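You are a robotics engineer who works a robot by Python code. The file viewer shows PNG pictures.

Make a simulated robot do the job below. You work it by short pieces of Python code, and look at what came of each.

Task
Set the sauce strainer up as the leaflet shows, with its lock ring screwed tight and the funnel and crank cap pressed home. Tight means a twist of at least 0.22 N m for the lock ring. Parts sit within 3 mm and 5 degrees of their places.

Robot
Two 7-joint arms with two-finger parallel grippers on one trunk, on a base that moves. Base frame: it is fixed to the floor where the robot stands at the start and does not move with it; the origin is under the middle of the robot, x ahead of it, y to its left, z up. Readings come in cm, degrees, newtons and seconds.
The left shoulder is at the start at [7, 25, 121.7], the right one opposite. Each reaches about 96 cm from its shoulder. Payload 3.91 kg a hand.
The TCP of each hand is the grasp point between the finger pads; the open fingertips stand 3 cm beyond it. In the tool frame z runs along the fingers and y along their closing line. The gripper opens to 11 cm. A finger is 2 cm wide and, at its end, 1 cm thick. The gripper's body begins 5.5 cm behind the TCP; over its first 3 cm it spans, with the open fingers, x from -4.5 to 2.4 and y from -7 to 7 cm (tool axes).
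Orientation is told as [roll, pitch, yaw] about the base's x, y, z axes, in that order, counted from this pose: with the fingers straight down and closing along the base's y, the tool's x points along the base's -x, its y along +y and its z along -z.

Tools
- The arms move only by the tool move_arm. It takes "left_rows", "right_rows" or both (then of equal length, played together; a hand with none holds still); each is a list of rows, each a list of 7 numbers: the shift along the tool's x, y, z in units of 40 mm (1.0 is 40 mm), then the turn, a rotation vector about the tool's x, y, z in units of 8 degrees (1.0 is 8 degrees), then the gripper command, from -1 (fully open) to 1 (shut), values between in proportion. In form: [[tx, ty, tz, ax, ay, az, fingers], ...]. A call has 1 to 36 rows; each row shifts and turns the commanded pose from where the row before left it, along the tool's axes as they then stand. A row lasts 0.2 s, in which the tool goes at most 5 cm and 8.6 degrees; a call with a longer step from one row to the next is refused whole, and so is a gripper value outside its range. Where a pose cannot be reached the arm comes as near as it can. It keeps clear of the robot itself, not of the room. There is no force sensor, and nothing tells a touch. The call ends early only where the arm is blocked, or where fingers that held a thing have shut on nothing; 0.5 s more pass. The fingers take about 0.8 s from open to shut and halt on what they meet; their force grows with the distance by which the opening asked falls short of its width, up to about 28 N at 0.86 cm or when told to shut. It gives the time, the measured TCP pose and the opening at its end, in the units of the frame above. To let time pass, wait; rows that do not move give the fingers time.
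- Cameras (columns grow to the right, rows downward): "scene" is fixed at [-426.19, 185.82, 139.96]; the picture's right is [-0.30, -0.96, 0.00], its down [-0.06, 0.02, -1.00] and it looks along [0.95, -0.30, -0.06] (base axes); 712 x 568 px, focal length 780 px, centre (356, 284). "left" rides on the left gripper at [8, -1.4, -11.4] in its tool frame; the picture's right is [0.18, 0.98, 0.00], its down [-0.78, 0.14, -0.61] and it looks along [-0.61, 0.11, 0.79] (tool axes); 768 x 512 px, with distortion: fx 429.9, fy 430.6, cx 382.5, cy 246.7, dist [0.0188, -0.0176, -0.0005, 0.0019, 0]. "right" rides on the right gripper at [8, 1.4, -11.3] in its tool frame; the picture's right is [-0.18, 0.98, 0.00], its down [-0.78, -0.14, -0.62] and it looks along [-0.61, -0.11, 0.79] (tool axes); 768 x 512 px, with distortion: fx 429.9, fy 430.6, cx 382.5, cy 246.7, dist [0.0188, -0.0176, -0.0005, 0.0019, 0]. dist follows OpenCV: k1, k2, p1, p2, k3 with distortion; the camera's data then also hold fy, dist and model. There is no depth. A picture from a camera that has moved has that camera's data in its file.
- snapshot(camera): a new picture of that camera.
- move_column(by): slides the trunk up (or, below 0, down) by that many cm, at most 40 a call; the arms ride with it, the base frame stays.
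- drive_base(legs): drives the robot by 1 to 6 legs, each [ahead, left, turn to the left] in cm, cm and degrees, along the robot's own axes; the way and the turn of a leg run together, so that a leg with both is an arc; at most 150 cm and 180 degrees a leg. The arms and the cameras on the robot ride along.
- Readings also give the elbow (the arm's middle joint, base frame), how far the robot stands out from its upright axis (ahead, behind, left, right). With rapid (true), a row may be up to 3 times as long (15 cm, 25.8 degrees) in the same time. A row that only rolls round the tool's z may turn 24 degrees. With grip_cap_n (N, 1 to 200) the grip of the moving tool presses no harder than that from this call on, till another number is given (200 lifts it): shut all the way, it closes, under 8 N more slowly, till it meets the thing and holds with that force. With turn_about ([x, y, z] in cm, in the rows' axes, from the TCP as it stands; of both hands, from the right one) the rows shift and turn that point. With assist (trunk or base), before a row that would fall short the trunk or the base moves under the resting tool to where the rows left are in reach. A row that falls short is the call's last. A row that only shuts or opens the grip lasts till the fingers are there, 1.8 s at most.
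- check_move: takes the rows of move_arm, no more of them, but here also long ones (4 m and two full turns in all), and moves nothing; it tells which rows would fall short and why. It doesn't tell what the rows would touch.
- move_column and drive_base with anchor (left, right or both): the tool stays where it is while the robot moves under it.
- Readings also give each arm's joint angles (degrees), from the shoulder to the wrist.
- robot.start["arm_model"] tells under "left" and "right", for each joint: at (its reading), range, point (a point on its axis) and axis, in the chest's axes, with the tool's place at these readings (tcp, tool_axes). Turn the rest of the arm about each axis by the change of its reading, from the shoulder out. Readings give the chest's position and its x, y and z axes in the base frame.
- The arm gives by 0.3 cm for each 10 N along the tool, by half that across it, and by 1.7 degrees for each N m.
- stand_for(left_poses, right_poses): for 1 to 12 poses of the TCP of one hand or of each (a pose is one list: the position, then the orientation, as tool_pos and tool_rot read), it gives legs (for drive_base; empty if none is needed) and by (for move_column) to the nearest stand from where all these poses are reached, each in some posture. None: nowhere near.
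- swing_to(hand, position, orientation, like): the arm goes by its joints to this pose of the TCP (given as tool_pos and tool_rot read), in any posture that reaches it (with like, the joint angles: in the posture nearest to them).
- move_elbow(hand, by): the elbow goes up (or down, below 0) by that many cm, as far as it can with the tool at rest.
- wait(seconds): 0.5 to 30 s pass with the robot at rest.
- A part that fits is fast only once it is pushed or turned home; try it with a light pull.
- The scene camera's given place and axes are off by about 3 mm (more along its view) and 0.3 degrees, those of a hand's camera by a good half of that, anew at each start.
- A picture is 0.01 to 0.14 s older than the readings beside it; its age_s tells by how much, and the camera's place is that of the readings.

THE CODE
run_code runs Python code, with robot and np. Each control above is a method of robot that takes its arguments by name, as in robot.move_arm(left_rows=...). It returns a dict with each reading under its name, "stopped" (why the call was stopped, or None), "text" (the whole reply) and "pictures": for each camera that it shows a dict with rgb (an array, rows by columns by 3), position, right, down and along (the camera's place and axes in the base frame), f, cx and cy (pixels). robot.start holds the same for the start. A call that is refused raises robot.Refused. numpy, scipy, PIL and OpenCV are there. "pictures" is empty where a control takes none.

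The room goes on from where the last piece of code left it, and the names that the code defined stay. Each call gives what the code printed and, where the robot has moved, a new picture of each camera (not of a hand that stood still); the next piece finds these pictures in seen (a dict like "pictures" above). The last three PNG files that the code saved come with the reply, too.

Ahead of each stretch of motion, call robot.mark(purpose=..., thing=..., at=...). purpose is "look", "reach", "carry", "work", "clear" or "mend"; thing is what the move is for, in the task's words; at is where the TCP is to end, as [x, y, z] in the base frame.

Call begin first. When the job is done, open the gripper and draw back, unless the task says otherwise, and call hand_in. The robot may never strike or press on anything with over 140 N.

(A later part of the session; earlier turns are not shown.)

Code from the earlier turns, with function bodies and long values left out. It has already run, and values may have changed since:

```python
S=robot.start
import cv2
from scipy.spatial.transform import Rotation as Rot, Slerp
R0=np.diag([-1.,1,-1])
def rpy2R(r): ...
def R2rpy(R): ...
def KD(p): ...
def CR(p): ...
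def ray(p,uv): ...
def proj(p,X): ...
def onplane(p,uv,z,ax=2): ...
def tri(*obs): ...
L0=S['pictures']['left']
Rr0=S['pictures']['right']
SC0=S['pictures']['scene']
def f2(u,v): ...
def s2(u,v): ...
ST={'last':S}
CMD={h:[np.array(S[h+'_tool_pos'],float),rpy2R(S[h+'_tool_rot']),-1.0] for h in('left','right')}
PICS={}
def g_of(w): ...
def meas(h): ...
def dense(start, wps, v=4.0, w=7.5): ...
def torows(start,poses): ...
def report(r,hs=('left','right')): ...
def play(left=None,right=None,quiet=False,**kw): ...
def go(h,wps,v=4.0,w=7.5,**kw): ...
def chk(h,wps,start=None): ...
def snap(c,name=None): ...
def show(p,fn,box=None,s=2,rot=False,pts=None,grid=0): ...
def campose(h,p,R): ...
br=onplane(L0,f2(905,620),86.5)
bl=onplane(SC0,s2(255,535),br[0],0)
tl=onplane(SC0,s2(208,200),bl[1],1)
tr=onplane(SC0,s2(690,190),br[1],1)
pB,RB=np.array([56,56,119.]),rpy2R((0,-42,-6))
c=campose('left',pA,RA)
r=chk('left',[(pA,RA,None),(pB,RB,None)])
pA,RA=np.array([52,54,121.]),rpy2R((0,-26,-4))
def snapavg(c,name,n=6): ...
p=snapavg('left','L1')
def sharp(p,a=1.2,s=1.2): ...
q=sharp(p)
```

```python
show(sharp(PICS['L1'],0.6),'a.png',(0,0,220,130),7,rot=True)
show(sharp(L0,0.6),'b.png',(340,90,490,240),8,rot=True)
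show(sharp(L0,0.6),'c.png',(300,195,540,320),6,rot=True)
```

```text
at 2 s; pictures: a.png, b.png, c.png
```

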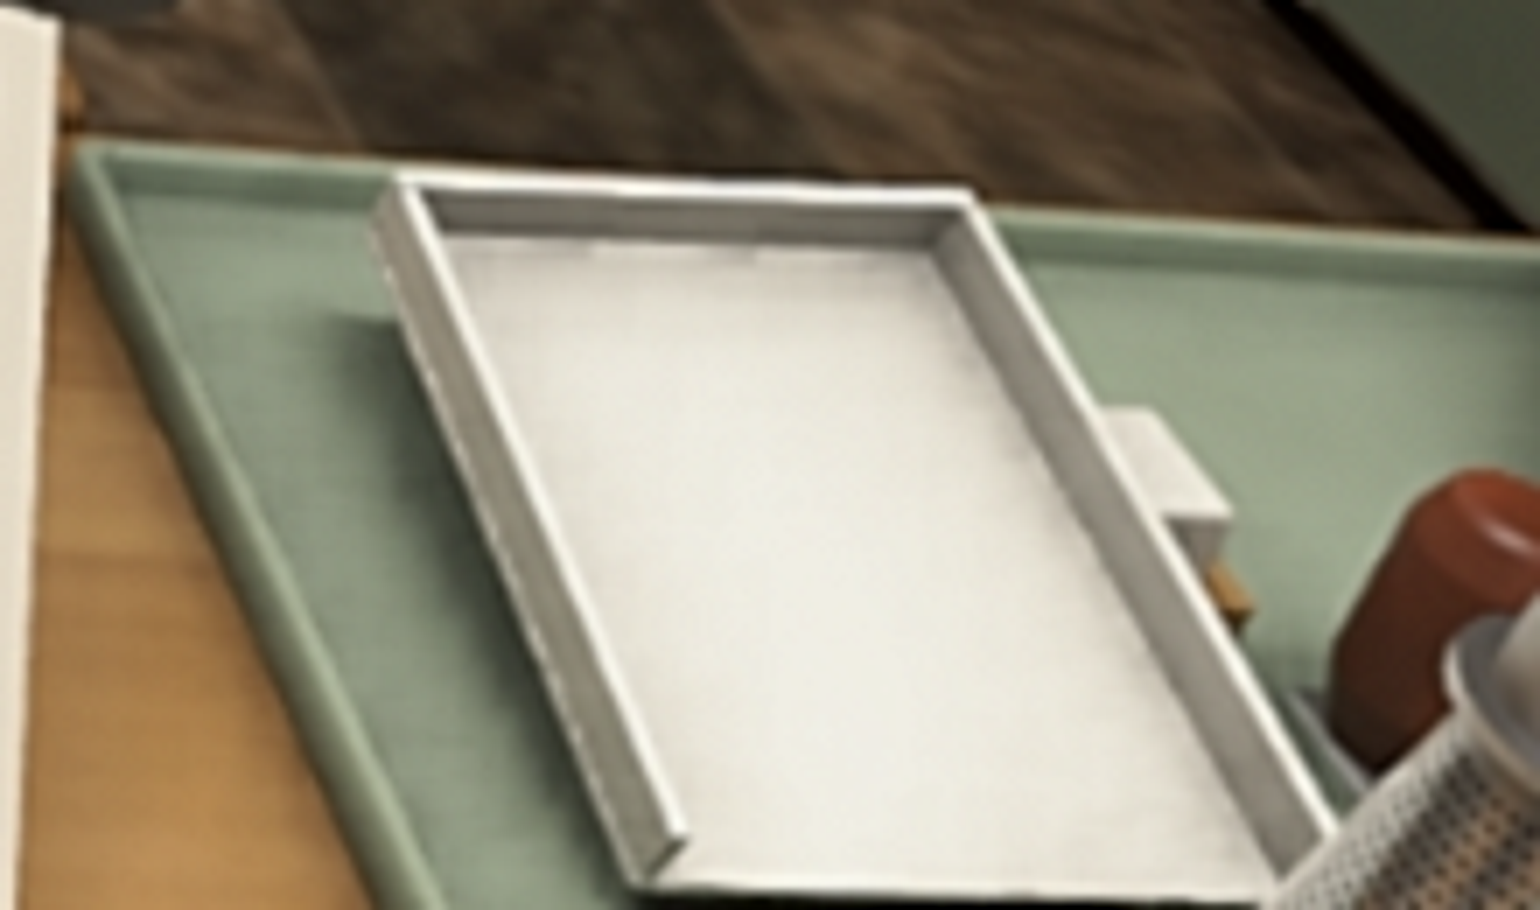

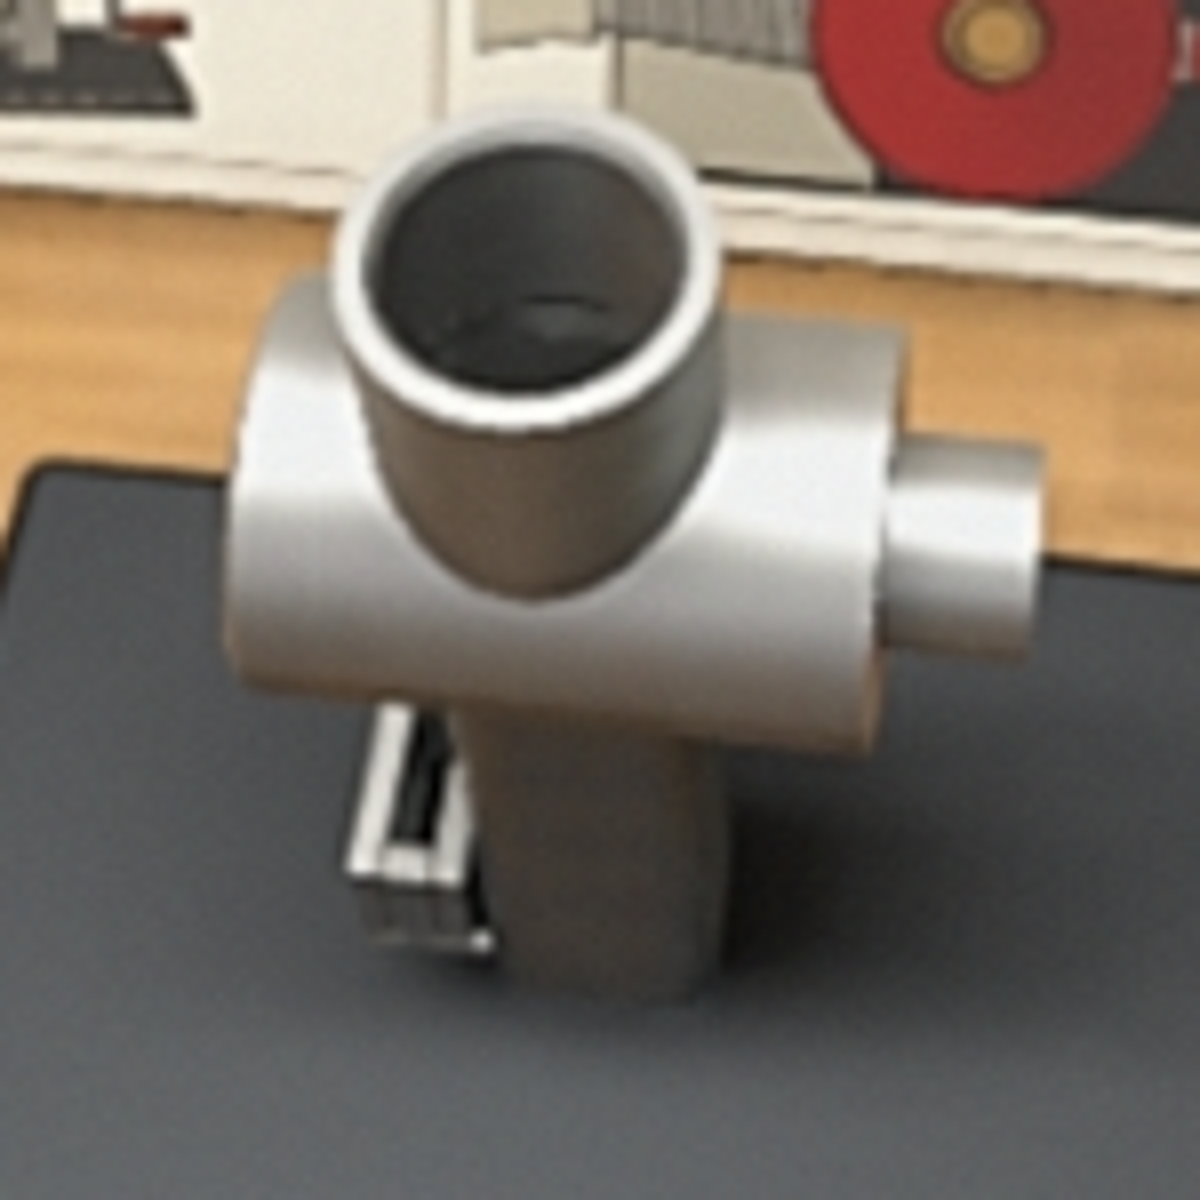

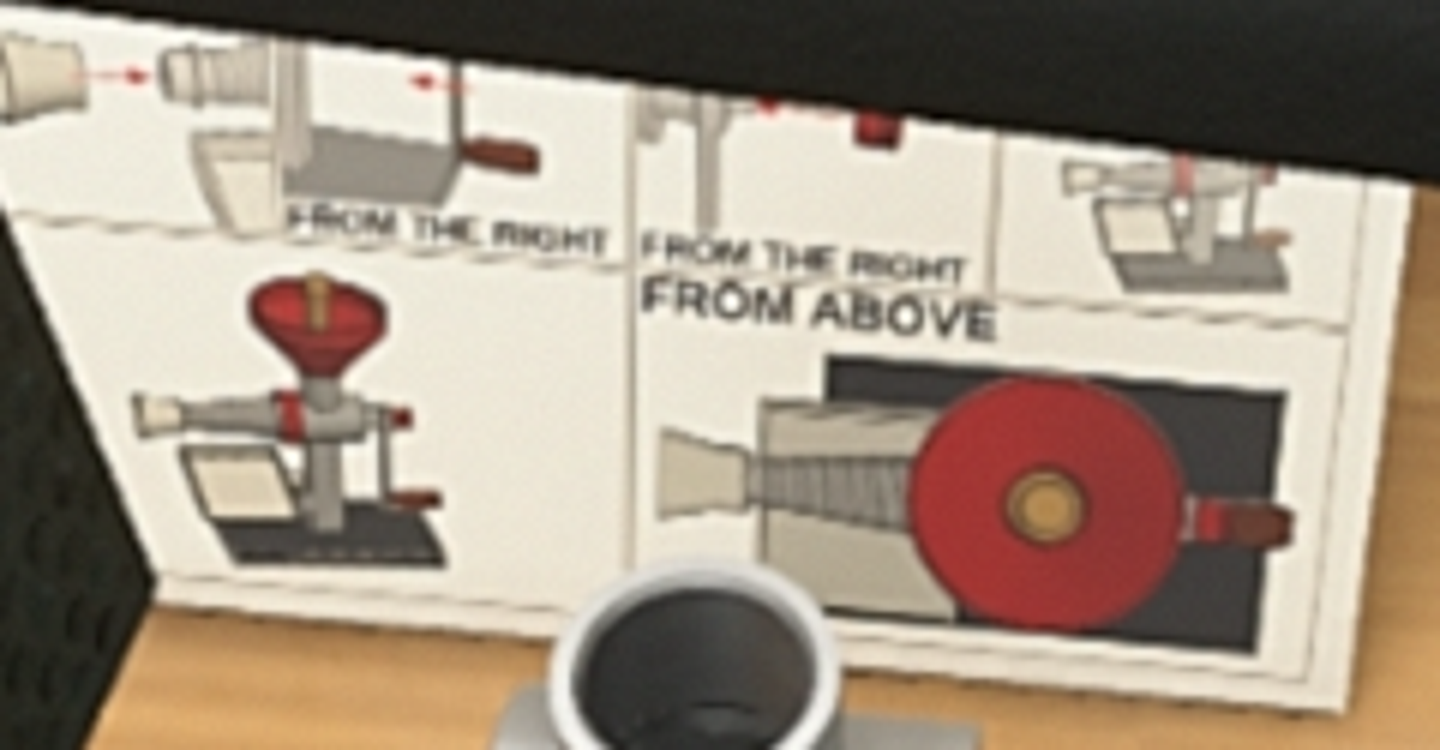

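```python
from scipy.optimize import least_squares
AM=S['arm_model']
def chest():
    r=ST['last']; return np.array(r['chest position'],float),np.array(r['chest axes'],float).T
def fk(h,q,ch=None):
    m=AM[h]; R=np.eye(3); t=np.zeros(3); pts=[]
    for i in range(7):
        a=np.array(m['axis'][i]);a=a/np.linalg.norm(a); P=np.array(m['point'][i]); pts.append(R@P+t)
        Ri=Rot.from_rotvec(a*np.radians(q[i]-m['at'][i])).as_matrix()
        t=t+R@(P-Ri@P); R=R@Ri
    c,C=ch if ch is not None else chest()
    return c+C@(R@np.array(m['tcp'])+t), C@R@np.array(m['tool_axes']).T, [c+C@x for x in pts]
print(fk('left',ST['last']['left_joint angles'])[:2],meas('left'))
def ik(h,p,R,q0,ch=None,wm=0.01):
    rg=np.array(AM[h]['range']); mid=rg.mean(1); hw=(rg[:,1]-rg[:,0])/2
    def f(q):
        a,B,_=fk(h,q,ch); return np.r_[a-p,np.degrees(Rot.from_matrix(B@R.T).as_rotvec())*.5,wm*10*((q-mid)/hw)**3]
    s=least_squares(f,np.clip(q0,rg[:,0]+.5,rg[:,1]-.5),bounds=(rg[:,0],rg[:,1]),max_nfev=40)
    return s.x,np.linalg.norm(s.fun[:6])
def RX(a): return Rot.from_euler('x',a,degrees=True).as_matrix()
def RY(a): return Rot.from_euler('y',a,degrees=True).as_matrix()
def RZ(a): return Rot.from_euler('z',a,degrees=True).as_matrix()
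for n,pp,uv,z in [('cap',L0,f2(1070,935),88.7),('spout',Rr0,f2(103,780),91),('hub',L0,f2(1279,680),87.7),('augtip',L0,f2(1172,926),89.5),('augend',Rr0,f2(708,970),89.5),('funnel holder',Rr0,f2(607,540),87),('edge',L0,f2(500,980),86)]:
    print(n,onplane(pp,uv,z))
Y90=RZ(-90)@R0
keyL={'chute':((75,26,94),R0),'chuteP':((51,61,101),R0),'aug':((47,10,91),Y90),'augP':((51,67,106),Y90),
'gaskA':((55.5,21.5,89.5),RZ(-50)@RX(45)@Y90),'ringA':((56.5,11,89.5),RZ(-40)@RX(45)@Y90),'ringPA':((51,69,106),RX(-45)@Y90),'ringPA2':((51,52,106),RX(-45)@Y90),
'scrP':((51,76,106),RX(-35)@Y90),'spoutP':((51,72,106),RX(-45)@Y90),'tw1':((51,50,105),RY(-60)@Y90),'tw2':((51,50,105),RY(60)@Y90),
'gaskB':((55,22.8,89.5),RY(-45)@R0),'ringPB':((51,69,106),RX(-45)@RZ(90)@R0)}
import time; t0=time.time()
for by,bz in [(12,121.6),(22,121.6)]:
    ch=(np.array([0,by,bz]),np.eye(3)); print(by,bz)
    for k,(p,R) in keyL.items():
        q,e=ik('left',np.array(p),R,ST['last']['left_joint angles'],ch); print('  ',k,q.round(0),round(e,2),fk('left',q,ch)[2][3].round(0))
print(time.time()-t0)
```

```text
(array([ 51.5 ,  53.82, 121.38]), array([[-0.9 ,  0.07,  0.44],
       [ 0.06,  1.  , -0.03],
       [-0.44,  0.  , -0.9 ]])) (array([ 51.91,  53.98, 121.11]), array([[-0.9 ,  0.07,  0.44],
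       [ 0.06,  1.  , -0.03],
       [-0.44,  0.  , -0.9 ]]))
cap [47.61 26.34 88.7 ]
spout [63.98 25.95 91.  ]
hub [66.14 12.05 87.7 ]
augtip [48.8  21.24 89.5 ]
augend [50.51 -2.19 89.5 ]
funnel holder [77.67  1.03 87.  ]
edge [40.56 56.28 86.  ]
12 121.6
   chute [-66. 147.  47.  90. 112. -50.  44.] 13.66 [ 39.  57. 135.]
   chuteP [-38. 116.  19. 104. 106. -65.  23.] 0.0 [ 19.  73. 135.]
   aug [-66. 147.  53. 124.  94. -47.  -6.] 14.94 [ 39.  57. 135.]
   augP [-28. 113.  15.  98. 109. -73. -76.] 0.0 [ 16.  73. 135.]
   gaskA [-66. 147.  46. 125.  54. -69. -42.] 15.14 [ 39.  57. 134.]
   ringA [-66. 147.  53. 124.  62. -69. -39.] 23.93 [ 39.  57. 135.]
   ringPA [ -45.  105.   27.   75.  150.  -85. -107.] 0.0 [ 16.  75. 129.]
   ringPA2 [ 38.  73. -31. 100. 121. -85. -70.] 0.0 [ 16.  75. 113.]
   scrP [ -45.  107.   25.   66.  144.  -88. -111.] 0.0 [ 17.  75. 129.]
   spoutP [ -48.  106.   27.   69.  152.  -89. -110.] 0.0 [ 17.  75. 129.]
   tw1 [-25. 104.   4. 138.  12. -47.   5.] 0.0 [ 13.  76. 130.]
   tw2 [ -66.  144.   33.   77.  143. -114.  -71.] 0.0 [ 37.  60. 134.]
   gaskB [-66. 147.  21. 126. 164.  46. -26.] 13.84 [ 38.  58. 134.]
   ringPB [-44. 105.  26.  75. 151. -85.  73.] 0.0 [ 16.  75. 129.]
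22 121.6
   chute [-66. 147.  51.  96. 108. -47.  53.] 19.34 [ 39.  67. 135.]
   chuteP [-45. 123.  28. 112. 105. -63.  38.] 0.0 [ 24.  80. 136.]
   aug [-66. 147.  57. 125.  95. -44.  -4.] 22.8 [ 39.  67. 135.]
   augP [-36. 117.  26. 107. 107. -72. -61.] 0.0 [ 19.  82. 136.]
   gaskA [-66. 147.  51. 126.  57. -66. -44.] 22.17 [ 39.  67. 135.]
   ringA [-66. 147.  57. 125.  64. -65. -39.] 31.37 [ 39.  67. 135.]
   ringPA [-42. 105.  27.  91. 148. -74. -96.] 0.0 [ 15.  85. 129.]
   ringPA2 [-50. 114.  36. 109. 148. -53. -81.] 0.0 [ 21.  83. 132.]
   scrP [-37. 105.  23.  84. 140. -79. -97.] 0.0 [ 15.  85. 130.]
   spoutP [-42. 104.  26.  87. 149. -77. -99.] 0.0 [ 15.  85. 129.]
   tw1 [-48. 127.  25. 142.  11. -63.  29.] 0.0 [ 26.  78. 137.]
   tw2 [ -66.  147.   40.   84.  149. -108.  -59.] 1.87 [ 38.  68. 134.]
   gaskB [-66. 147.  45. 128.  35. -50. 117.] 15.55 [ 39.  67. 134.]
   ringPB [ 40.  77. -34.  91. 125. -89. 101.] 0.0 [ 14.  86. 115.]
1.035231113433838
at 2 s; pictures: none, as the robot has not moved
```

```python
qn=np.array([80,40,-70,100,90,-85,-30.])
for by,bz in [(12,121.6),(22,121.6),(22,130)]:
    ch=(np.array([0,by,bz]),np.eye(3)); print(by,bz)
    for k,(p,R) in keyL.items():
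        q,e=ik('left',np.array(p),R,qn,ch); print('  ',k,q.round(0),round(e,2),fk('left',q,ch)[2][3].round(0))
```

```text
12 121.6
   chute [ 82.  18. -88.  56.  84. -85.  38.] 0.0 [ 45.  47. 116.]
   chuteP [ 83.  78. -85. 104.  88. -89.  26.] 0.0 [ 17.  76. 121.]
   aug [  84.   16. -101.  105.   81.  -79.    0.] 0.0 [ 45.  46. 117.]
   augP [ 90.  80. -85.  98.  91. -95. -73.] 0.0 [ 15.  76. 122.]
   gaskA [  83.   18. -112.  107.   44. -102.  -45.] 0.0 [ 45.  47. 116.]
   ringA [  88.   -2. -117.   89.   62. -100.  -35.] 0.0 [ 46.  34. 120.]
   ringPA [ 60.  80. -58.  75. 130. -96. -94.] 0.0 [ 15.  76. 119.]
   ringPA2 [ 45.  76. -41. 100. 124. -82. -72.] 0.0 [ 16.  75. 115.]
   scrP [  77.   80.  -74.   66.  121. -100. -101.] 0.0 [ 16.  76. 120.]
   spoutP [ 65.  80. -63.  69. 130. -99. -98.] 0.0 [ 15.  76. 119.]
   tw1 [ 26.  87. -40. 138.  21. -52. -16.] 0.0 [  9.  77. 120.]
   tw2 [ 113.   38. -144.   77.  142. -115.  -70.] 0.0 [ 37.  60. 133.]
   gaskB [ 51.  36. -78. 120.  13. -86.  79.] 0.0 [ 33.  59. 101.]
   ringPB [ -38.  112.   10.   75.  -19.   82. -114.] 0.0 [ 17.  74. 133.]
22 121.6
   chute [ 82.   6. -89.  48.  84. -85.  42.] 0.0 [ 46.  49. 116.]
   chuteP [ 85.  70. -87. 112.  88. -89.  41.] 0.0 [ 22.  84. 121.]
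   aug [ 81.   3. -97.  93.  80. -83.   2.] 0.0 [ 46.  47. 115.]
   augP [ 95.  75. -91. 107.  92. -93. -58.] 0.0 [ 19.  85. 123.]
   gaskA [  84.    3. -112.   96.   51. -102.  -42.] 0.0 [ 46.  47. 117.]
   ringA [  82.  -14. -111.   72.   59. -104.  -41.] 0.0 [ 45.  35. 116.]
   ringPA [ 47.  79. -43.  91. 127. -87. -81.] 0.0 [ 14.  86. 117.]
   ringPA2 [ 50.  69. -45. 109. 117. -75. -58.] 0.0 [ 19.  84. 113.]
   scrP [ 69.  82. -66.  84. 122. -91. -87.] 0.0 [ 14.  86. 120.]
   spoutP [ 50.  80. -47.  87. 128. -90. -85.] 0.0 [ 14.  86. 117.]
   tw1 [ 53.  70. -65. 142.  17. -73. -14.] 0.0 [ 19.  84. 113.]
   tw2 [ 105.   36. -127.   81.  143. -115.  -53.] 0.0 [ 39.  69. 129.]
   gaskB [ 59.  22. -87. 112.  15. -91.  88.] 0.0 [ 39.  60. 102.]
   ringPB [ -34.  112.   12.   91.  -22.   70. -103.] 0.0 [ 17.  84. 133.]
22 130
   chute [ 74.   3. -84.  41.  76. -81.  38.] 0.0 [ 45.  47. 119.]
   chuteP [ 73.  69. -86. 110.  81. -82.  41.] 0.0 [ 22.  84. 126.]
   aug [ 71.   2. -99.  88.  71. -80.  -1.] 0.0 [ 44.  46. 117.]
   augP [ 79.  75. -85. 107.  86. -86. -58.] 0.0 [ 19.  85. 128.]
   gaskA [  68.    4. -106.   88.   34. -103.  -48.] 0.0 [ 44.  48. 115.]
   ringA [  67.  -14. -106.   63.   42. -104.  -45.] 0.0 [ 42.  35. 115.]
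   ringPA [ 42.  78. -49.  89. 126. -80. -89.] 0.0 [ 14.  86. 124.]
   ringPA2 [ 45.  69. -51. 107. 115. -68. -66.] 0.0 [ 19.  84. 120.]
   scrP [ 48.  79. -53.  83. 119. -85. -92.] 0.0 [ 14.  86. 125.]
   spoutP [ 42.  78. -48.  84. 127. -83. -92.] 0.0 [ 14.  86. 124.]
   tw1 [ 34.  66. -60. 137.   2. -68. -12.] 0.0 [ 17.  83. 116.]
   tw2 [  91.   37. -117.   77.  133. -114.  -52.] 0.0 [ 40.  69. 130.]
   gaskB [ 34.  18. -69. 104.  -4. -84.  71.] 0.0 [29. 57. 99.]
   ringPB [  85.   80. -101.   89.  -44.   73.  -95.] 0.0 [ 15.  86. 129.]
at 2 s; pictures: none, as the robot has not moved
```

```python
def axes(z,x):
    z=np.array(z,float);z/=np.linalg.norm(z);x=np.array(x,float);x=x-z*(x@z);x/=np.linalg.norm(x); return np.stack([x,np.cross(z,x),z],1)
ch=(np.array([0.3,16.2,121.6]),np.eye(3))
kp=np.array([[51,40,104.5],[51,50,104.5],[51,50,94],[51,62,104.5],[51,70,104.5],[51,78,104.5],[51,46,110]])
def obs(cam,az,el,roll):
    z=np.array([np.cos(np.radians(az))*np.cos(np.radians(el)),np.sin(np.radians(az))*np.cos(np.radians(el)),np.sin(np.radians(el))])
    R=axes(z,[-np.sin(np.radians(az)),np.cos(np.radians(az)),0])@RZ(roll)
    return np.array(cam)-R@np.array([8,1.4,-11.3]),R
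qR=np.array(ST['last']['right_joint angles'])
for a in [((20,42,104),50,0,0),((22,44,104),50,0,0),((22,44,106),42,-20,40),((22,42,104),42,12,-40),((24,40,108),25,-25,90)]:
    p,R=obs(*a); print(a,p,R2rpy(R),'x',R[:,0]); print('  ',proj(campose('right',p,R),kp).round(0).tolist())
    for q0 in (qR,[30,0,-70,100,-67,40,-100.],[30,0,-70,100,60,-40,0.],[30,0,-70,100,0,40,0.]):
        q,e=ik('right',p,R,np.array(q0),ch); P=fk('right',q,ch)[2]; print('  ',q.round(0),round(e,2),P[3].round(0),P[5].round(0))
show(SC0,'a.png',(380,200,520,480),4)
```

```text
((20, 42, 104), 50, 0, 0) [ 33.39  45.51 102.6 ] [ 90.   0. -40.] x [-0.77  0.64  0.  ]
   [[453.0, 364.0], [433.0, 224.0], [296.0, 244.0], [412.0, 80.0], [400.0, -6.0], [389.0, -83.0], [519.0, 268.0]]
   [ -24.  -23.  -52.  112. -164.   25. -137.] 3.45 [-6.  8. 88.] [ 22.  29. 100.]
   [ -24.  -23.  -52.  112. -164.   25. -137.] 3.45 [-6.  8. 88.] [ 22.  29. 100.]
   [ -1. -14. -67. 112. -30. -37. 108.] 0.0 [ 7.  3. 83.] [ 21.  31. 103.]
   [ -5. -16. -65. 112. -27. -34. 102.] 0.0 [ 5.  4. 84.] [ 21.  31. 103.]
((22, 44, 104), 50, 0, 0) [ 35.39  47.51 102.6 ] [ 90.   0. -40.] x [-0.77  0.64  0.  ]
   [[459.0, 399.0], [436.0, 245.0], [289.0, 266.0], [414.0, 88.0], [401.0, -4.0], [389.0, -87.0], [530.0, 293.0]]
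   [ -17.  -23.  -52.  108. -164.   24. -132.] 4.26 [-2.  8. 87.] [24. 30. 99.]
   [ -17.  -23.  -52.  108. -164.   24. -132.] 4.26 [-2.  8. 87.] [24. 30. 99.]
   [  5. -15. -68. 108. -31. -38. 114.] 0.0 [11.  3. 84.] [ 23.  33. 103.]
   [  8. -14. -69. 108. -33. -39. 119.] 0.0 [13.  3. 84.] [ 23.  33. 103.]
((22, 44, 106), 42, -20, 40) [31.81 45.8  96.3 ] [ 64.59  37.16 -64.01] x [-0.35  0.72  0.6 ]
   [[805.0, 185.0], [703.0, 8.0], [527.0, 125.0], [590.0, -181.0], [520.0, -289.0], [455.0, -375.0], [894.0, -4.0]]
   [  90.  -23. -115.  111. -164.   83.   63.] 3.54 [ 43.   8. 121.] [ 20.  33. 106.]
   [ -35.  -23.  -48.  111. -164.   24. -104.] 9.63 [-13.   8.  91.] [19. 28. 95.]
   [  0. -16. -72. 109. 144.  60. -24.] 0.0 [ 8.  4. 84.] [ 19.  34. 103.]
   [ -2. -17. -71. 109. 144.  59. -25.] 0.0 [ 7.  4. 84.] [ 19.  34. 103.]
((22, 42, 104), 42, 12, -40) [ 34.29  43.61 110.33] [105.51 -38.96 -57.9 ] x [-0.41  0.66 -0.63]
   [[154.0, 257.0], [201.0, 99.0], [-13.0, 14.0], [254.0, -79.0], [288.0, -189.0], [322.0, -288.0], [270.0, 190.0]]
   [ 122.  -23. -112.  121. -164.   93.    4.] 8.34 [ 38.   8. 140.] [ 21.  29. 115.]
   [ -19.  -23.  -55.  115. -164.   15. -172.] 4.92 [-3.  8. 87.] [ 23.  29. 103.]
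   [ 13. -13. -75. 115. -51. -45.  95.] 0.0 [16.  2. 84.] [ 20.  31. 106.]
   [ -2. -18. -67. 115. -47. -32.  77.] 0.0 [ 6.  5. 84.] [ 20.  31. 106.]
((24, 40, 108), 25, -25, 90) [29.63 44.17 95.97] [   0.   65. -155.] x [0.38 0.18 0.91]
   [[668.0, -377.0], [401.0, -373.0], [423.0, -88.0], [166.0, -324.0], [56.0, -292.0], [-25.0, -261.0], [440.0, -139.0]]
   [  77.  -23. -111.  110. -164.  102.  109.] 3.56 [ 42.   8. 113.] [ 17.  35. 106.]
   [ -55.  -23.  -51.  113. -164.    2.  -65.] 12.92 [-22.   8. 100.] [ 9. 28. 95.]
   [ -2. -20. -78. 106. 127.  76.  41.] 0.0 [ 6.  6. 85.] [ 14.  37. 104.]
   [  44.  -19. -101.  106.  -18. -104. -102.] 0.0 [33.  6. 95.] [ 14.  37. 104.]
at 2 s; pictures: a.png
```

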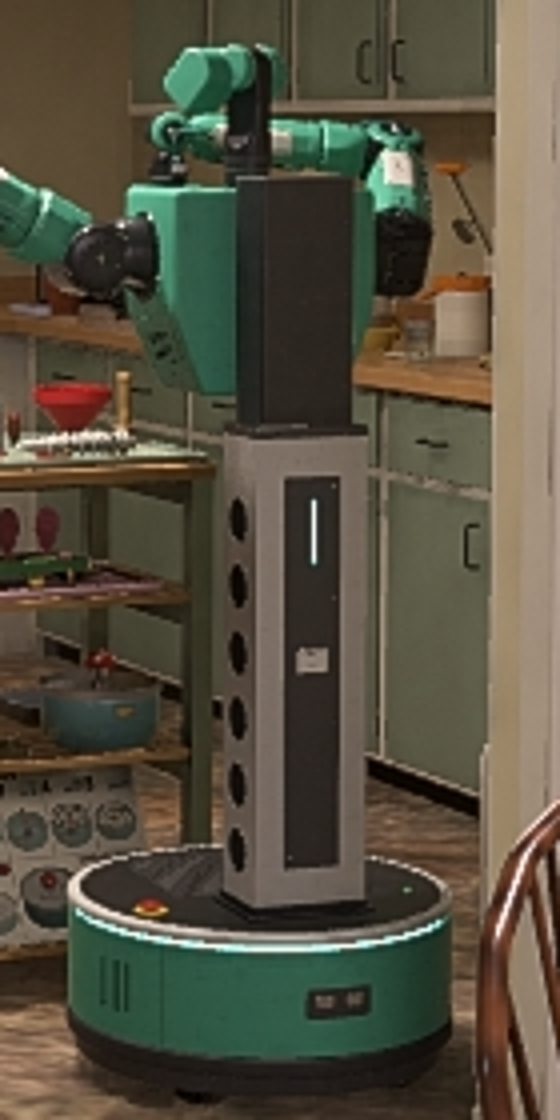

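```python
robot.mark(purpose='reach',thing='sauce chute and strainer parts',at=[52,70,121])
p0={h:meas(h)[0] for h in CMD}
r=robot.drive_base(legs=[[0,16,0]]); ST['last']=r; print(r['text'])
def sync(h):
    p,R=meas(h); CMD[h][0]=p; CMD[h][1]=R
for h in CMD: sync(h)
PICS['L0']=L0;PICS['R0']=Rr0
snapavg('right','R1');snapavg('left','L2')
show(PICS['R1'],'a.png',(150,0,650,300),3,rot=True)
show(PICS['L2'],'b.png',(50,0,550,300),3,rot=True)
```

```text
time: 4.3
left_tool_pos: [51.98, 69.56, 121.03]
left_tool_rot: [0.0, -25.9, -4.1]
left_opening: 10.99
left_joint angles: [2.3, 100.7, 14.6, 106.2, 98.6, -77.7, 14.9]
left_elbow: [8.57, 79.64, 129.65]
right_tool_pos: [49.79, 10.8, 121.08]
right_tool_rot: [0.0, 0.0, 0.0]
right_opening: 11.01
right_joint angles: [113.0, 26.2, -89.3, 104.3, -67.3, 95.3, -100.6]
right_elbow: [40.66, -25.47, 136.13]
trunk travel left (down, up): [-65.2, 28.8]
robot x, y, heading: [-0.09, 15.88, -0.0]
stands out: [54.5, 29.0, 71.7, 47.0]
chest position: [0.36, 15.72, 121.61]
chest axes: [[1.0, -0.0001, -0.0031], [0.0001, 1.0, -0.0013], [0.0031, 0.0013, 1.0]]
at 4 s; pictures: scene, right, left, a.png, b.png
```

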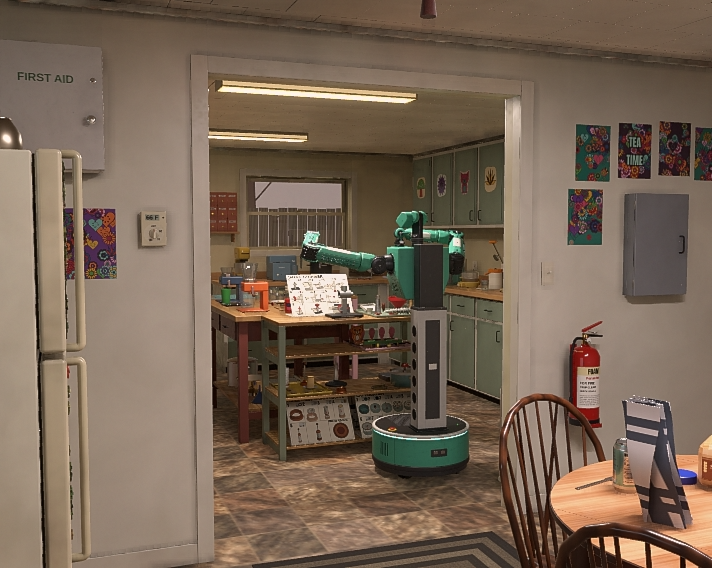

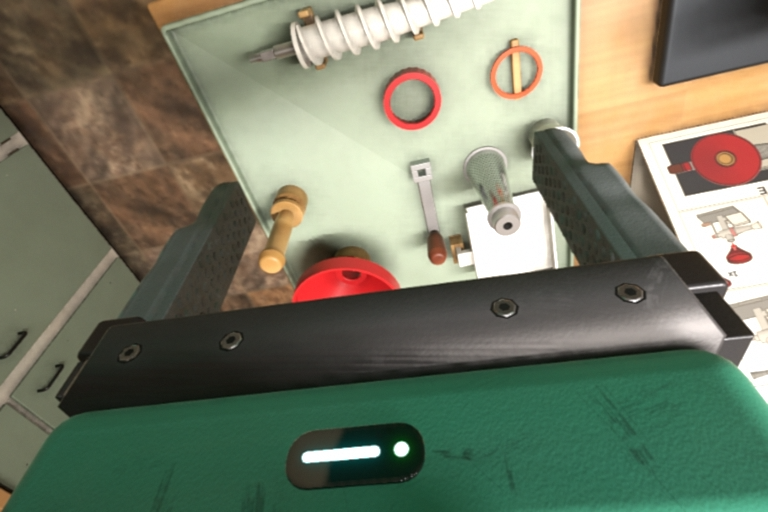

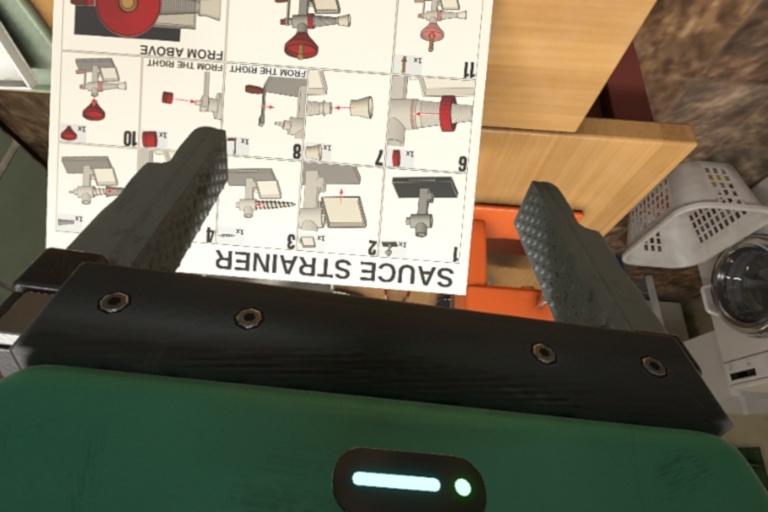

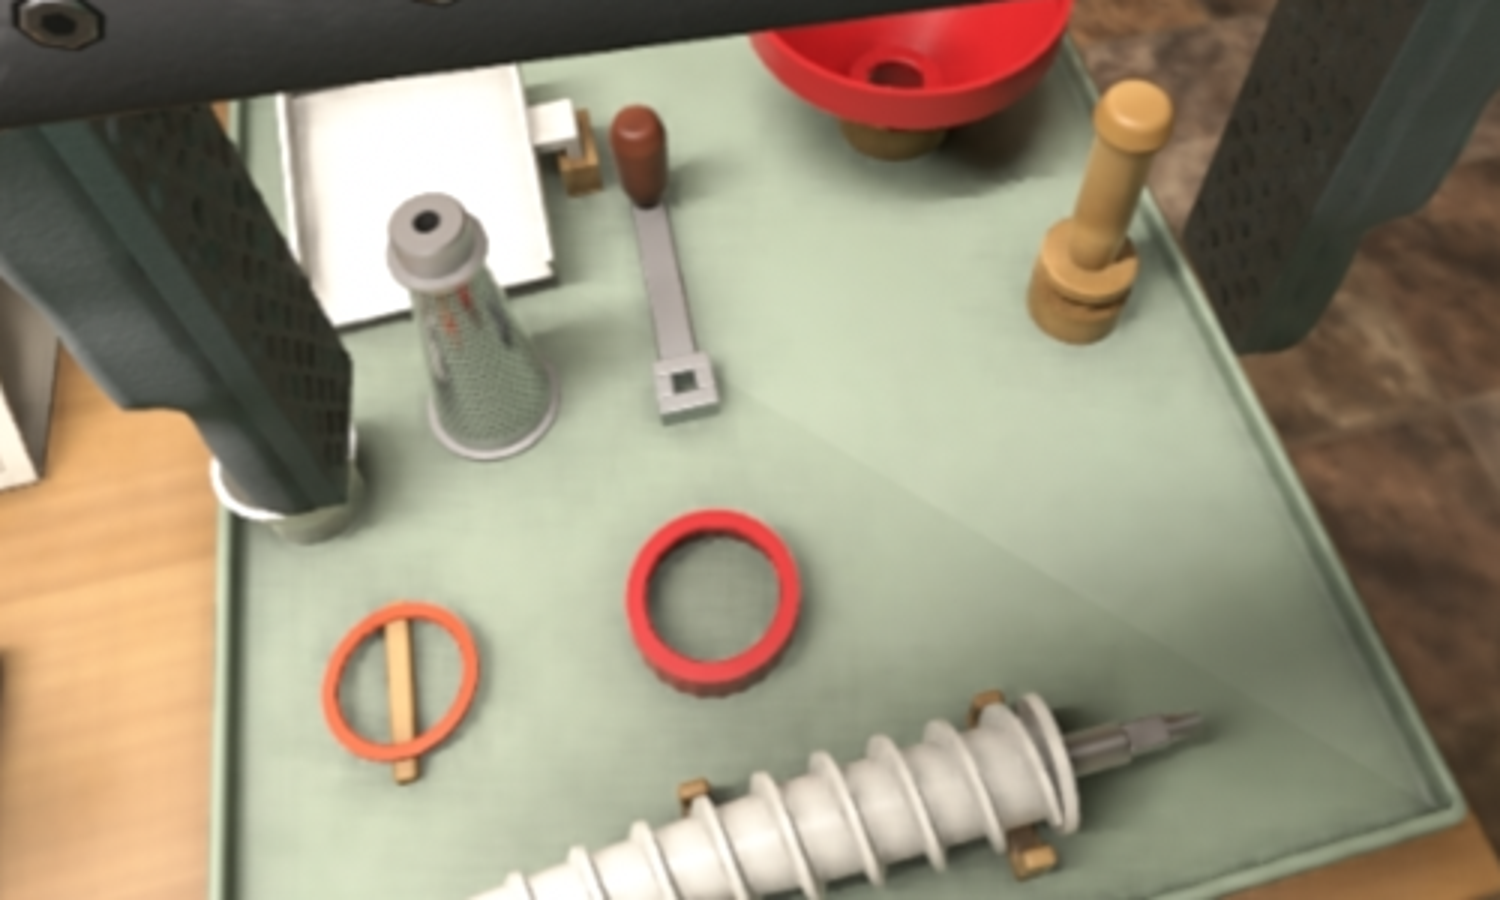

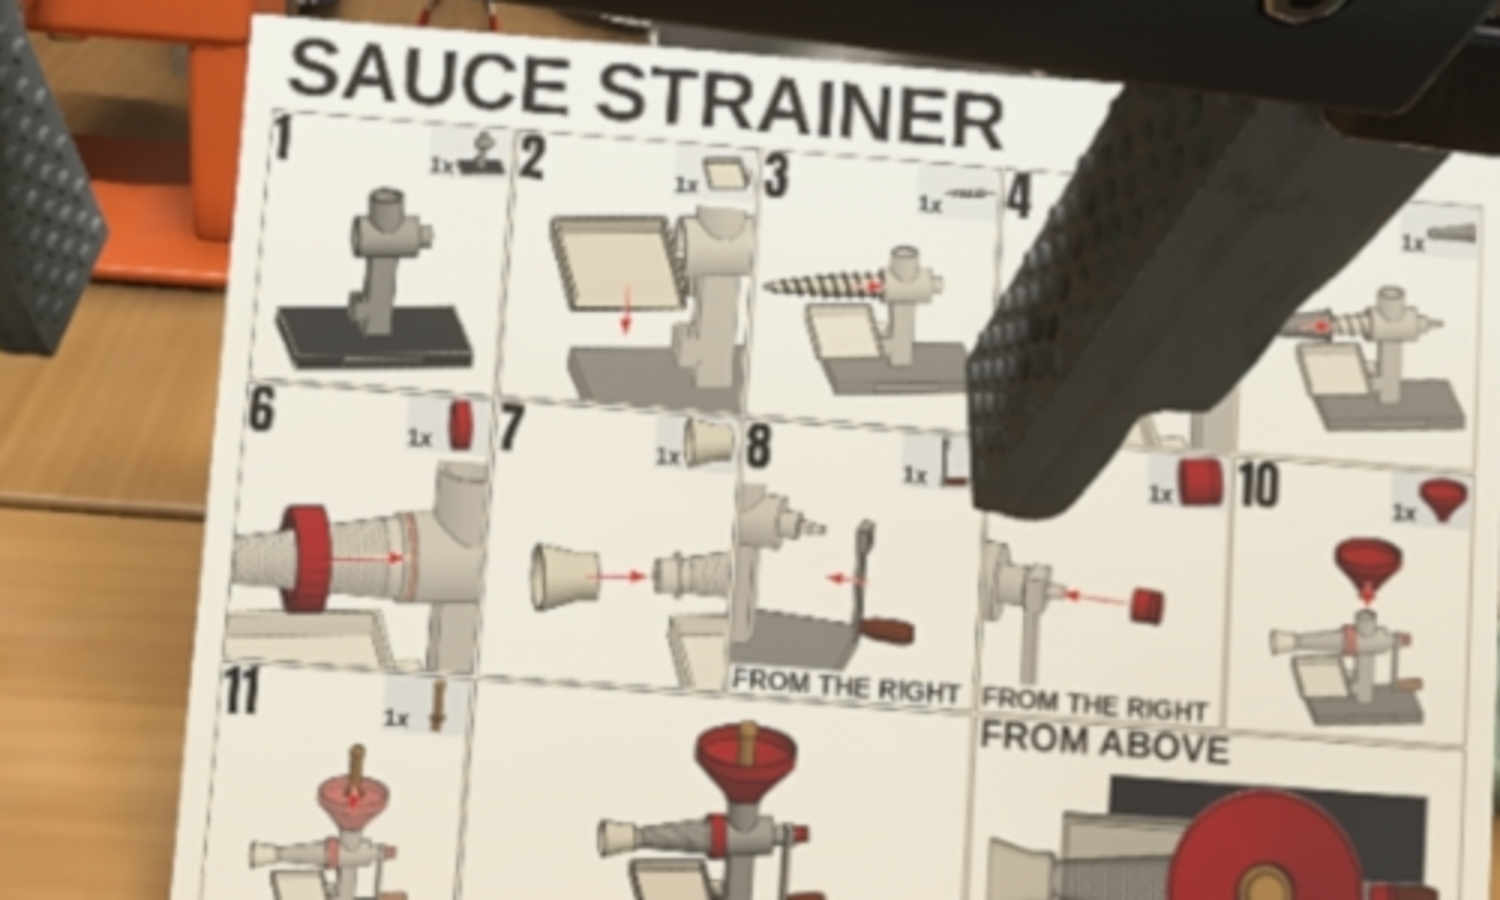

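```python
for k in ['L0','L1','L2','R0','R1']:
    p=PICS[k]; print(k,p['position'].tolist(),p['right'].tolist(),p['along'].tolist())
r=robot.snapshot(camera='left'); print(r['text']); print({k:v for k,v in r['pictures']['left'].items() if k!='rgb'})
print(seen['left']['position'])
ch=chest()
for a in [((23,39,104),55,0,0),((24,38,104),56,0,0),((24,40,104),55,0,0)]:
    p,R=obs(*a); print(a,p,R2rpy(R)); print('  ',proj(campose('right',p,R),kp).round(0).tolist())
    for q0 in ([30,-10,-80,110,140,50,-40.],[45,-10,-90,110,120,50,-40.],[30,-10,-80,110,-40,-50,140.]):
        q,e=ik('right',p,R,np.array(q0),ch,wm=0.0001); P=fk('right',q,ch)[2]; print('  ',q.round(0),round(e,2),P[3].round(0),P[5].round(0))
```

```text
L0 [33.69, 40.19, 138.29] [-0.178, 0.984, -0.0008] [0.6048, 0.1087, -0.7889]
L1 [39.8, 53.4, 127.95] [-0.0903, 0.9929, -0.0774] [0.8952, 0.0468, -0.4433]
L2 [39.86, 68.97, 127.8] [-0.0886, 0.993, -0.0779] [0.8948, 0.045, -0.4443]
R0 [41.88, -3.36, 132.37] [0.1775, 0.9841, -0.0017] [0.6048, -0.1104, -0.7887]
R1 [42.03, 11.98, 132.39] [0.1788, 0.9839, -0.0025] [0.6034, -0.1118, -0.7896]
taken
{'position': array([ 39.86,  68.97, 127.8 ]), 'right': array([-0.09,  0.99, -0.08]), 'down': array([0.44, 0.11, 0.89]), 'along': array([ 0.89,  0.04, -0.44]), 'f': 429.9, 'cx': 382.5, 'cy': 246.7, 'fy': 430.6, 'dist': array([ 0.02, -0.02, -0.  ,  0.  ,  0.  ]), 'model': 'radial', 'age_s': 0.074}
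[ 39.86  68.97 127.8 ]
((23, 39, 104), 55, 0, 0) [ 36.03  43.67 102.6 ] [ 90.   0. -35.]
   [[453.0, 358.0], [431.0, 209.0], [286.0, 231.0], [411.0, 66.0], [399.0, -14.0], [389.0, -84.0], [524.0, 254.0]]
   [ 38.  -2. -86. 113. 150.  52. -28.] 0.0 [32. -6. 90.] [ 25.  28. 103.]
   [ 37.  -2. -85. 113. 150.  51. -30.] 0.0 [31. -6. 90.] [ 25.  28. 103.]
   [ 28.  -3. -79. 113. -28. -46. 140.] 0.0 [26. -5. 87.] [ 25.  28. 103.]
((24, 38, 104), 56, 0, 0) [ 36.95  42.89 102.6 ] [ 90.   0. -34.]
   [[452.0, 348.0], [430.0, 198.0], [282.0, 221.0], [409.0, 55.0], [398.0, -24.0], [388.0, -92.0], [525.0, 242.0]]
   [ 41.   0. -87. 114. 151.  51. -25.] 0.0 [34. -8. 92.] [ 26.  27. 103.]
   [ 41.   0. -86. 114. 151.  50. -26.] 0.0 [33. -8. 91.] [ 26.  27. 103.]
   [ 29.  -1. -78. 114. -26. -45. 139.] 0.0 [27. -6. 87.] [ 26.  27. 103.]
((24, 40, 104), 55, 0, 0) [ 37.03  44.67 102.6 ] [ 90.   0. -35.]
   [[455.0, 374.0], [433.0, 218.0], [281.0, 240.0], [411.0, 68.0], [399.0, -15.0], [389.0, -87.0], [530.0, 265.0]]
   [ 38.  -3. -85. 111. 150.  50. -28.] 0.0 [32. -5. 91.] [ 26.  29. 103.]
   [ 37.  -3. -84. 111. 151.  49. -30.] 0.0 [31. -5. 90.] [ 26.  29. 103.]
   [ 30.  -4. -79. 111. -28. -46. 141.] 0.0 [27. -5. 87.] [ 26.  29. 103.]
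at 4 s; pictures: none, as the robot has not moved
```

```python
qR=np.array(ST['last']['right_joint angles'])
for a in [((25,38,105),36,16,90),((24,38,105),38,18,80),((23,39,105),36,18,80)]:
    p,R=obs(*a); print(a,p,R2rpy(R)); print('  ',proj(campose('right',p,R),kp).round(0).tolist())
    for q0 in ([30,-10,-90,100,-40,-50,-120.],[40,-10,-100,100,-40,-50,-120.]):
        q,e=ik('right',p,R,np.array(q0),ch,wm=0.0001); P=fk('right',q,ch)[2]; print('  ',q.round(0),round(e,2),P[3].round(0),P[5].round(0))
for s in np.linspace(0,1,11):
    a,B,P=fk('right',qR+(q-qR)*s); print(round(s,1),a.round(0),B[:,2],P[3].round(0),P[5].round(0))
```

```text
((25, 38, 105), 36, 16, 90) [ 34.75  46.81 100.42] [180.  74.  36.]
   [[710.0, 25.0], [499.0, 62.0], [509.0, 228.0], [352.0, 88.0], [287.0, 99.0], [238.0, 107.0], [568.0, -73.0]]
   [  24.  -11.  -89.   97.  -73.  -58. -100.] 0.0 [23.  0. 86.] [20. 36. 95.]
   [ 26. -11. -90.  97. -72. -59. -99.] 0.0 [24.  0. 87.] [20. 36. 95.]
((24, 38, 105), 38, 18, 80) [ 34.45  46.15 100.77] [151.88  69.49   8.29]
   [[688.0, 99.0], [496.0, 98.0], [483.0, 254.0], [354.0, 97.0], [287.0, 96.0], [235.0, 96.0], [577.0, -12.0]]
   [  30.  -10.  -93.   98.  -72.  -61. -106.] 0.0 [26. -1. 88.] [20. 35. 95.]
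   [  29.  -10.  -92.   98.  -72.  -60. -106.] 0.0 [26. -1. 88.] [20. 35. 95.]
((23, 39, 105), 36, 18, 80) [ 33.73  46.78 100.77] [151.88  69.49   6.29]
   [[690.0, 99.0], [501.0, 98.0], [487.0, 252.0], [355.0, 97.0], [287.0, 97.0], [232.0, 96.0], [581.0, -10.0]]
   [  28.  -11.  -93.   97.  -73.  -62. -107.] 0.0 [25.  0. 87.] [19. 36. 95.]
   [  27.  -11.  -92.   97.  -74.  -62. -107.] 0.0 [25.  0. 87.] [19. 36. 95.]
0.0 [ 49.  10. 121.] [ 0. -0. -1.] [ 41. -25. 136.] [ 49.  10. 140.]
0.1 [ 49.  18. 115.] [-0.1   0.24 -0.97] [ 44. -23. 131.] [ 51.  13. 133.]
0.2 [ 47.  25. 110.] [-0.19  0.47 -0.86] [ 45. -20. 126.] [ 51.  16. 126.]
0.3 [ 45.  32. 106.] [-0.26  0.68 -0.69] [ 46. -18. 120.] [ 50.  19. 120.]
0.4 [ 42.  38. 104.] [-0.28  0.84 -0.47] [ 46. -15. 114.] [ 48.  22. 113.]
0.5 [ 40.  42. 103.] [-0.23  0.95 -0.22] [ 45. -13. 108.] [ 44.  24. 108.]
0.6 [ 38.  46. 103.] [-0.12  0.99  0.02] [ 42. -10. 103.] [ 40.  27. 103.]
0.7 [ 37.  48. 103.] [0.07 0.97 0.22] [39. -7. 98.] [35. 29. 99.]
0.8 [ 36.  49. 103.] [0.3  0.89 0.34] [35. -5. 93.] [30. 32. 97.]
0.9 [ 35.  48. 102.] [0.55 0.75 0.38] [30. -2. 90.] [25. 34. 95.]
1.0 [ 34.  47. 101.] [0.77 0.56 0.31] [25.  0. 87.] [19. 36. 95.]
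at 4 s; pictures: none, as the robot has not moved
```

```python
pO,RO=obs((24,38,105),38,18,80); qO,_=ik('right',pO,RO,np.array([30,-10,-93,98,-72,-61,-106.]),wm=1e-5)
pI,RI=np.array([36,12,116.]),RX(20)@R0
qI,e=ik('right',pI,RI,qR,wm=1e-5); print(qI,e)
for s in np.linspace(0,1,11):
    a,B,P=fk('right',qI+(qO-qI)*s); 
    G=np.array([a+B@v for v in [(0,7,3),(0,-7,3),(-4.5,7,-5.5),(-4.5,-7,-5.5),(10,0,-11)]])
    print(round(s,1),a.round(0),B[:,2],P[3].round(0),P[5].round(0),G[G[:,0].argmax()].round(0))
chk('right',[(pI,RI,None)])
qL=np.array(ST['last']['left_joint angles'])
pV,RV=np.array([47,55.5,115.]),RZ(-40)@R0
print(proj(campose('left',pV,RV),kp[[0,1,2,6]]).round(0).tolist())
qV,e=ik('left',pV,RV,np.array([60,70,-60,110,105,-80,0.]),wm=1e-5); print(qV,e)
for s in np.linspace(0,1,6):
    a,B,P=fk('left',qL+(qV-qL)*s); print(round(s,1),a.round(0),B[:,2],P[3].round(0),P[5].round(0))
```

```text
[105.88  35.96 -82.87 132.41 -72.17  73.43 -81.84] 1.6729676269122759e-09
0.0 [ 36.  12. 116.] [ 0.    0.34 -0.94] [ 39. -31. 131.] [ 36.   5. 134.] [ 41.  17. 124.]
0.1 [ 35.  18. 114.] [-0.17  0.53 -0.83] [ 42. -29. 127.] [ 38.   8. 130.] [ 41.  22. 122.]
0.2 [ 34.  24. 113.] [-0.29  0.7  -0.65] [ 44. -26. 122.] [ 40.  11. 125.] [ 41.  26. 120.]
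0.3 [ 34.  30. 112.] [-0.35  0.83 -0.43] [ 44. -23. 117.] [ 40.  14. 120.] [ 42.  30. 118.]
0.4 [ 34.  34. 111.] [-0.34  0.92 -0.2 ] [ 44. -20. 112.] [ 40.  17. 115.] [ 42.  33. 116.]
0.5 [ 34.  38. 111.] [-0.25  0.97  0.03] [ 44. -17. 107.] [ 39.  20. 110.] [ 43.  35. 114.]
0.6 [ 35.  41. 110.] [-0.1   0.97  0.21] [ 42. -13. 102.] [ 36.  23. 106.] [ 43.  36. 111.]
0.7 [ 35.  44. 108.] [0.1  0.93 0.34] [ 39. -10.  97.] [ 33.  26. 102.] [ 43.  37. 107.]
0.8 [ 36.  45. 106.] [0.33 0.85 0.41] [35. -7. 93.] [29. 29. 99.] [ 42.  44. 111.]
0.9 [ 35.  46. 104.] [0.55 0.73 0.39] [31. -4. 90.] [25. 32. 96.] [ 42.  44. 107.]
1.0 [ 34.  46. 101.] [0.75 0.59 0.31] [26. -1. 88.] [20. 35. 95.] [ 41.  42. 103.]
every row is in reach
[[213.0, 270.0], [337.0, 208.0], [348.0, 136.0], [265.0, 296.0]]
[ 100.75   74.04  -82.58  115.62  100.6  -104.63    3.16] 9.018477902486532e-08
0.0 [ 52.  69. 121.] [ 0.44 -0.03 -0.9 ] [  9.  80. 130.] [ 43.  70. 138.]
0.2 [ 49.  69. 118.] [ 0.36 -0.09 -0.93] [  7.  80. 126.] [ 42.  71. 135.]
0.4 [ 48.  67. 115.] [ 0.27 -0.16 -0.95] [  9.  81. 122.] [ 43.  70. 133.]
0.6 [ 48.  63. 113.] [ 0.17 -0.19 -0.97] [ 12.  80. 120.] [ 45.  66. 132.]
0.8 [ 48.  58. 113.] [ 0.07 -0.14 -0.99] [ 16.  80. 121.] [ 46.  61. 132.]
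1.0 [ 47.  56. 115.] [-0. -0. -1.] [ 20.  78. 124.] [ 47.  56. 134.]
at 4 s; pictures: scene
```

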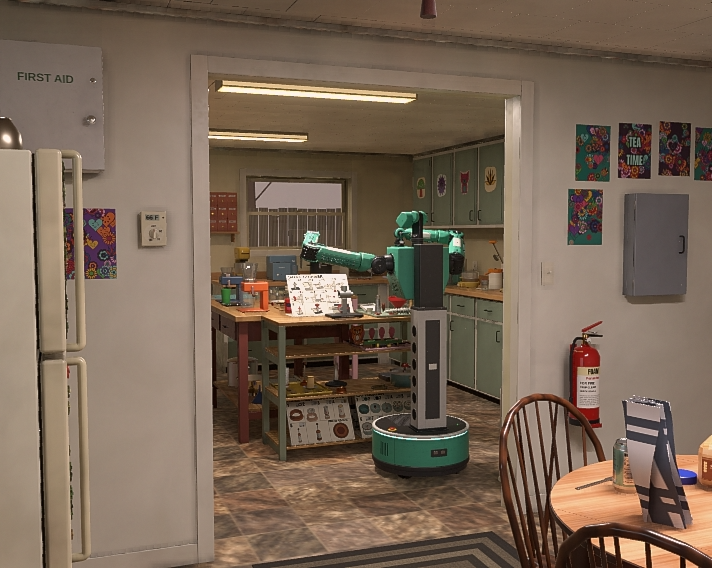

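```python
def swing(h,p,R,like):
    r=robot.swing_to(hand=h,position=[float(x) for x in p],orientation=[float(x) for x in R2rpy(R)],like=[float(x) for x in like]); ST['last']=r
    CMD[h][0]=np.array(p,float);CMD[h][1]=R; report(r,[h]); print('elbow',r[h+'_elbow'],'chest',r['chest position']); return r
robot.mark(purpose='look',thing='sauce strainer body, side view',at=pO.tolist())
go('right',[(pI,RI,None)])
snapavg('right','R2',3)
swing('right',pO,RO,qO)
snapavg('right','O1',3)
```

```text
t 6.2 stopped None
right [ 35.98  11.91 116.22] [19.5  0.  -0.1] open 11.01 err [-0.02 -0.09  0.22] [-0.5  0.  -0.1] q [107.1, 36.1, -83.2, 132.9, -71.3, 73.2, -81.5]
Traceback (most recent call last):
  File "code15", line 8, in <module>
    swing('right',pO,RO,qO)
    ~~~~~^^^^^^^^^^^^^^^^^^
  File "code15", line 3, in swing
    r=robot.swing_to(hand=h,position=[float(x) for x in p],orientation=[float(x) for x in R2rpy(R)],like=[float(x) for x in like]); ST['last']=r
Refused: it found no way there; nothing moved
at 6 s; pictures: scene, right
```

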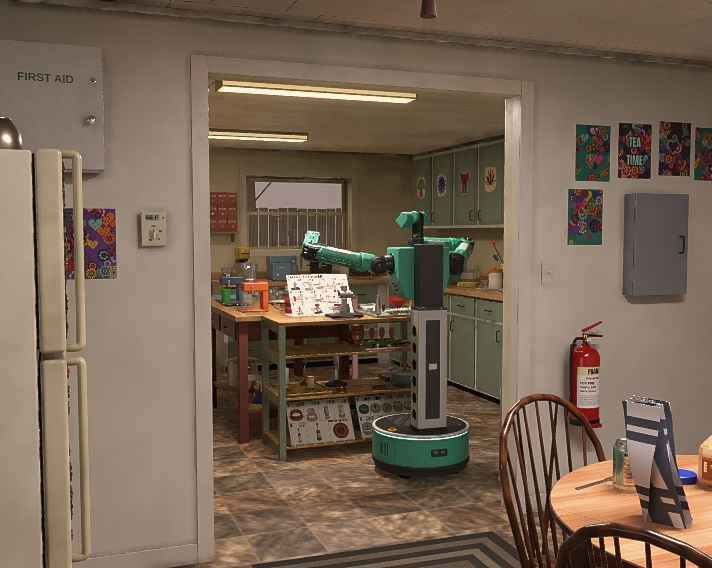

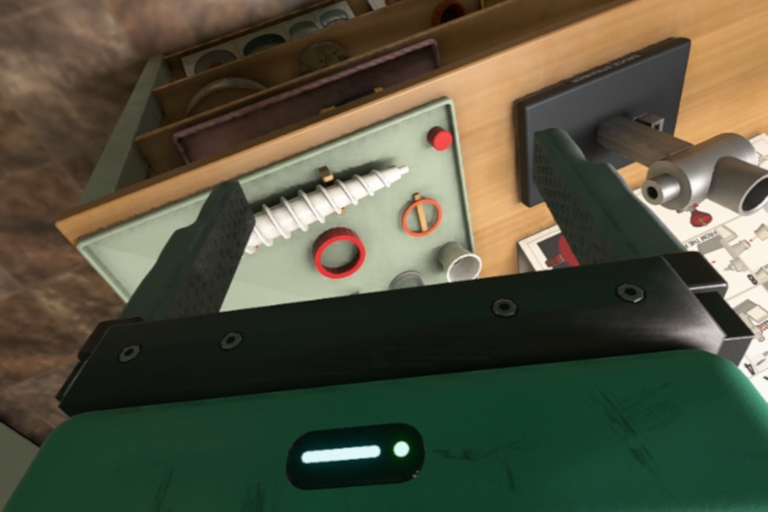

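```python
for a in [((24,38,105),38,18,80),((26,36,105),42,18,80),((28,35,105),46,18,80),((28,32,105),50,18,80)]:
    p,R=obs(*a); print(a,p); print('  ',proj(campose('right',p,R),kp).round(0).tolist())
    q,e=ik('right',p,R,np.array([40,-10,-98,98,-62,-61,-106.]),wm=1e-5); P=fk('right',q)[2]; print('  ',q.round(0),round(e,2),P[3].round(0),P[5].round(0))
    chk('right',[(p,R,None)])
    print(robot.stand_for(right_poses=[list(map(float,np.r_[p,R2rpy(R)]))])['text'])
```

```text
((24, 38, 105), 38, 18, 80) [ 34.45  46.15 100.77]
   [[688.0, 99.0], [496.0, 98.0], [483.0, 254.0], [354.0, 97.0], [287.0, 96.0], [235.0, 96.0], [577.0, -12.0]]
   [  31.  -10.  -94.   98.  -71.  -62. -106.] 0.0 [27. -1. 88.] [20. 35. 95.]
every row is in reach
legs: []
by: 0.0
((26, 36, 105), 42, 18, 80) [ 35.86  44.86 100.77]
   [[678.0, 100.0], [485.0, 98.0], [473.0, 258.0], [350.0, 97.0], [289.0, 96.0], [241.0, 96.0], [564.0, -16.0]]
   [  37.   -6.  -96.  101.  -67.  -61. -102.] 0.0 [31. -3. 90.] [22. 33. 95.]
every row is in reach
legs: []
by: 0.0
((28, 35, 105), 46, 18, 80) [ 37.22  44.53 100.77]
   [[687.0, 101.0], [486.0, 99.0], [474.0, 264.0], [354.0, 97.0], [297.0, 96.0], [253.0, 96.0], [567.0, -22.0]]
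   [ 43.  -5. -98. 101. -64. -60. -97.] 0.0 [34. -4. 92.] [25. 32. 95.]
every row is in reach
legs: []
by: 0.0
((28, 32, 105), 50, 18, 80) [ 36.53  42.15 100.77]
   [[654.0, 100.0], [479.0, 98.0], [468.0, 255.0], [362.0, 97.0], [312.0, 96.0], [274.0, 95.0], [549.0, -15.0]]
   [ 45.  -0. -99. 106. -64. -58. -95.] 0.0 [35. -7. 93.] [25. 28. 95.]
every row is in reach
legs: []
by: 0.0
at 6 s; pictures: scene
```

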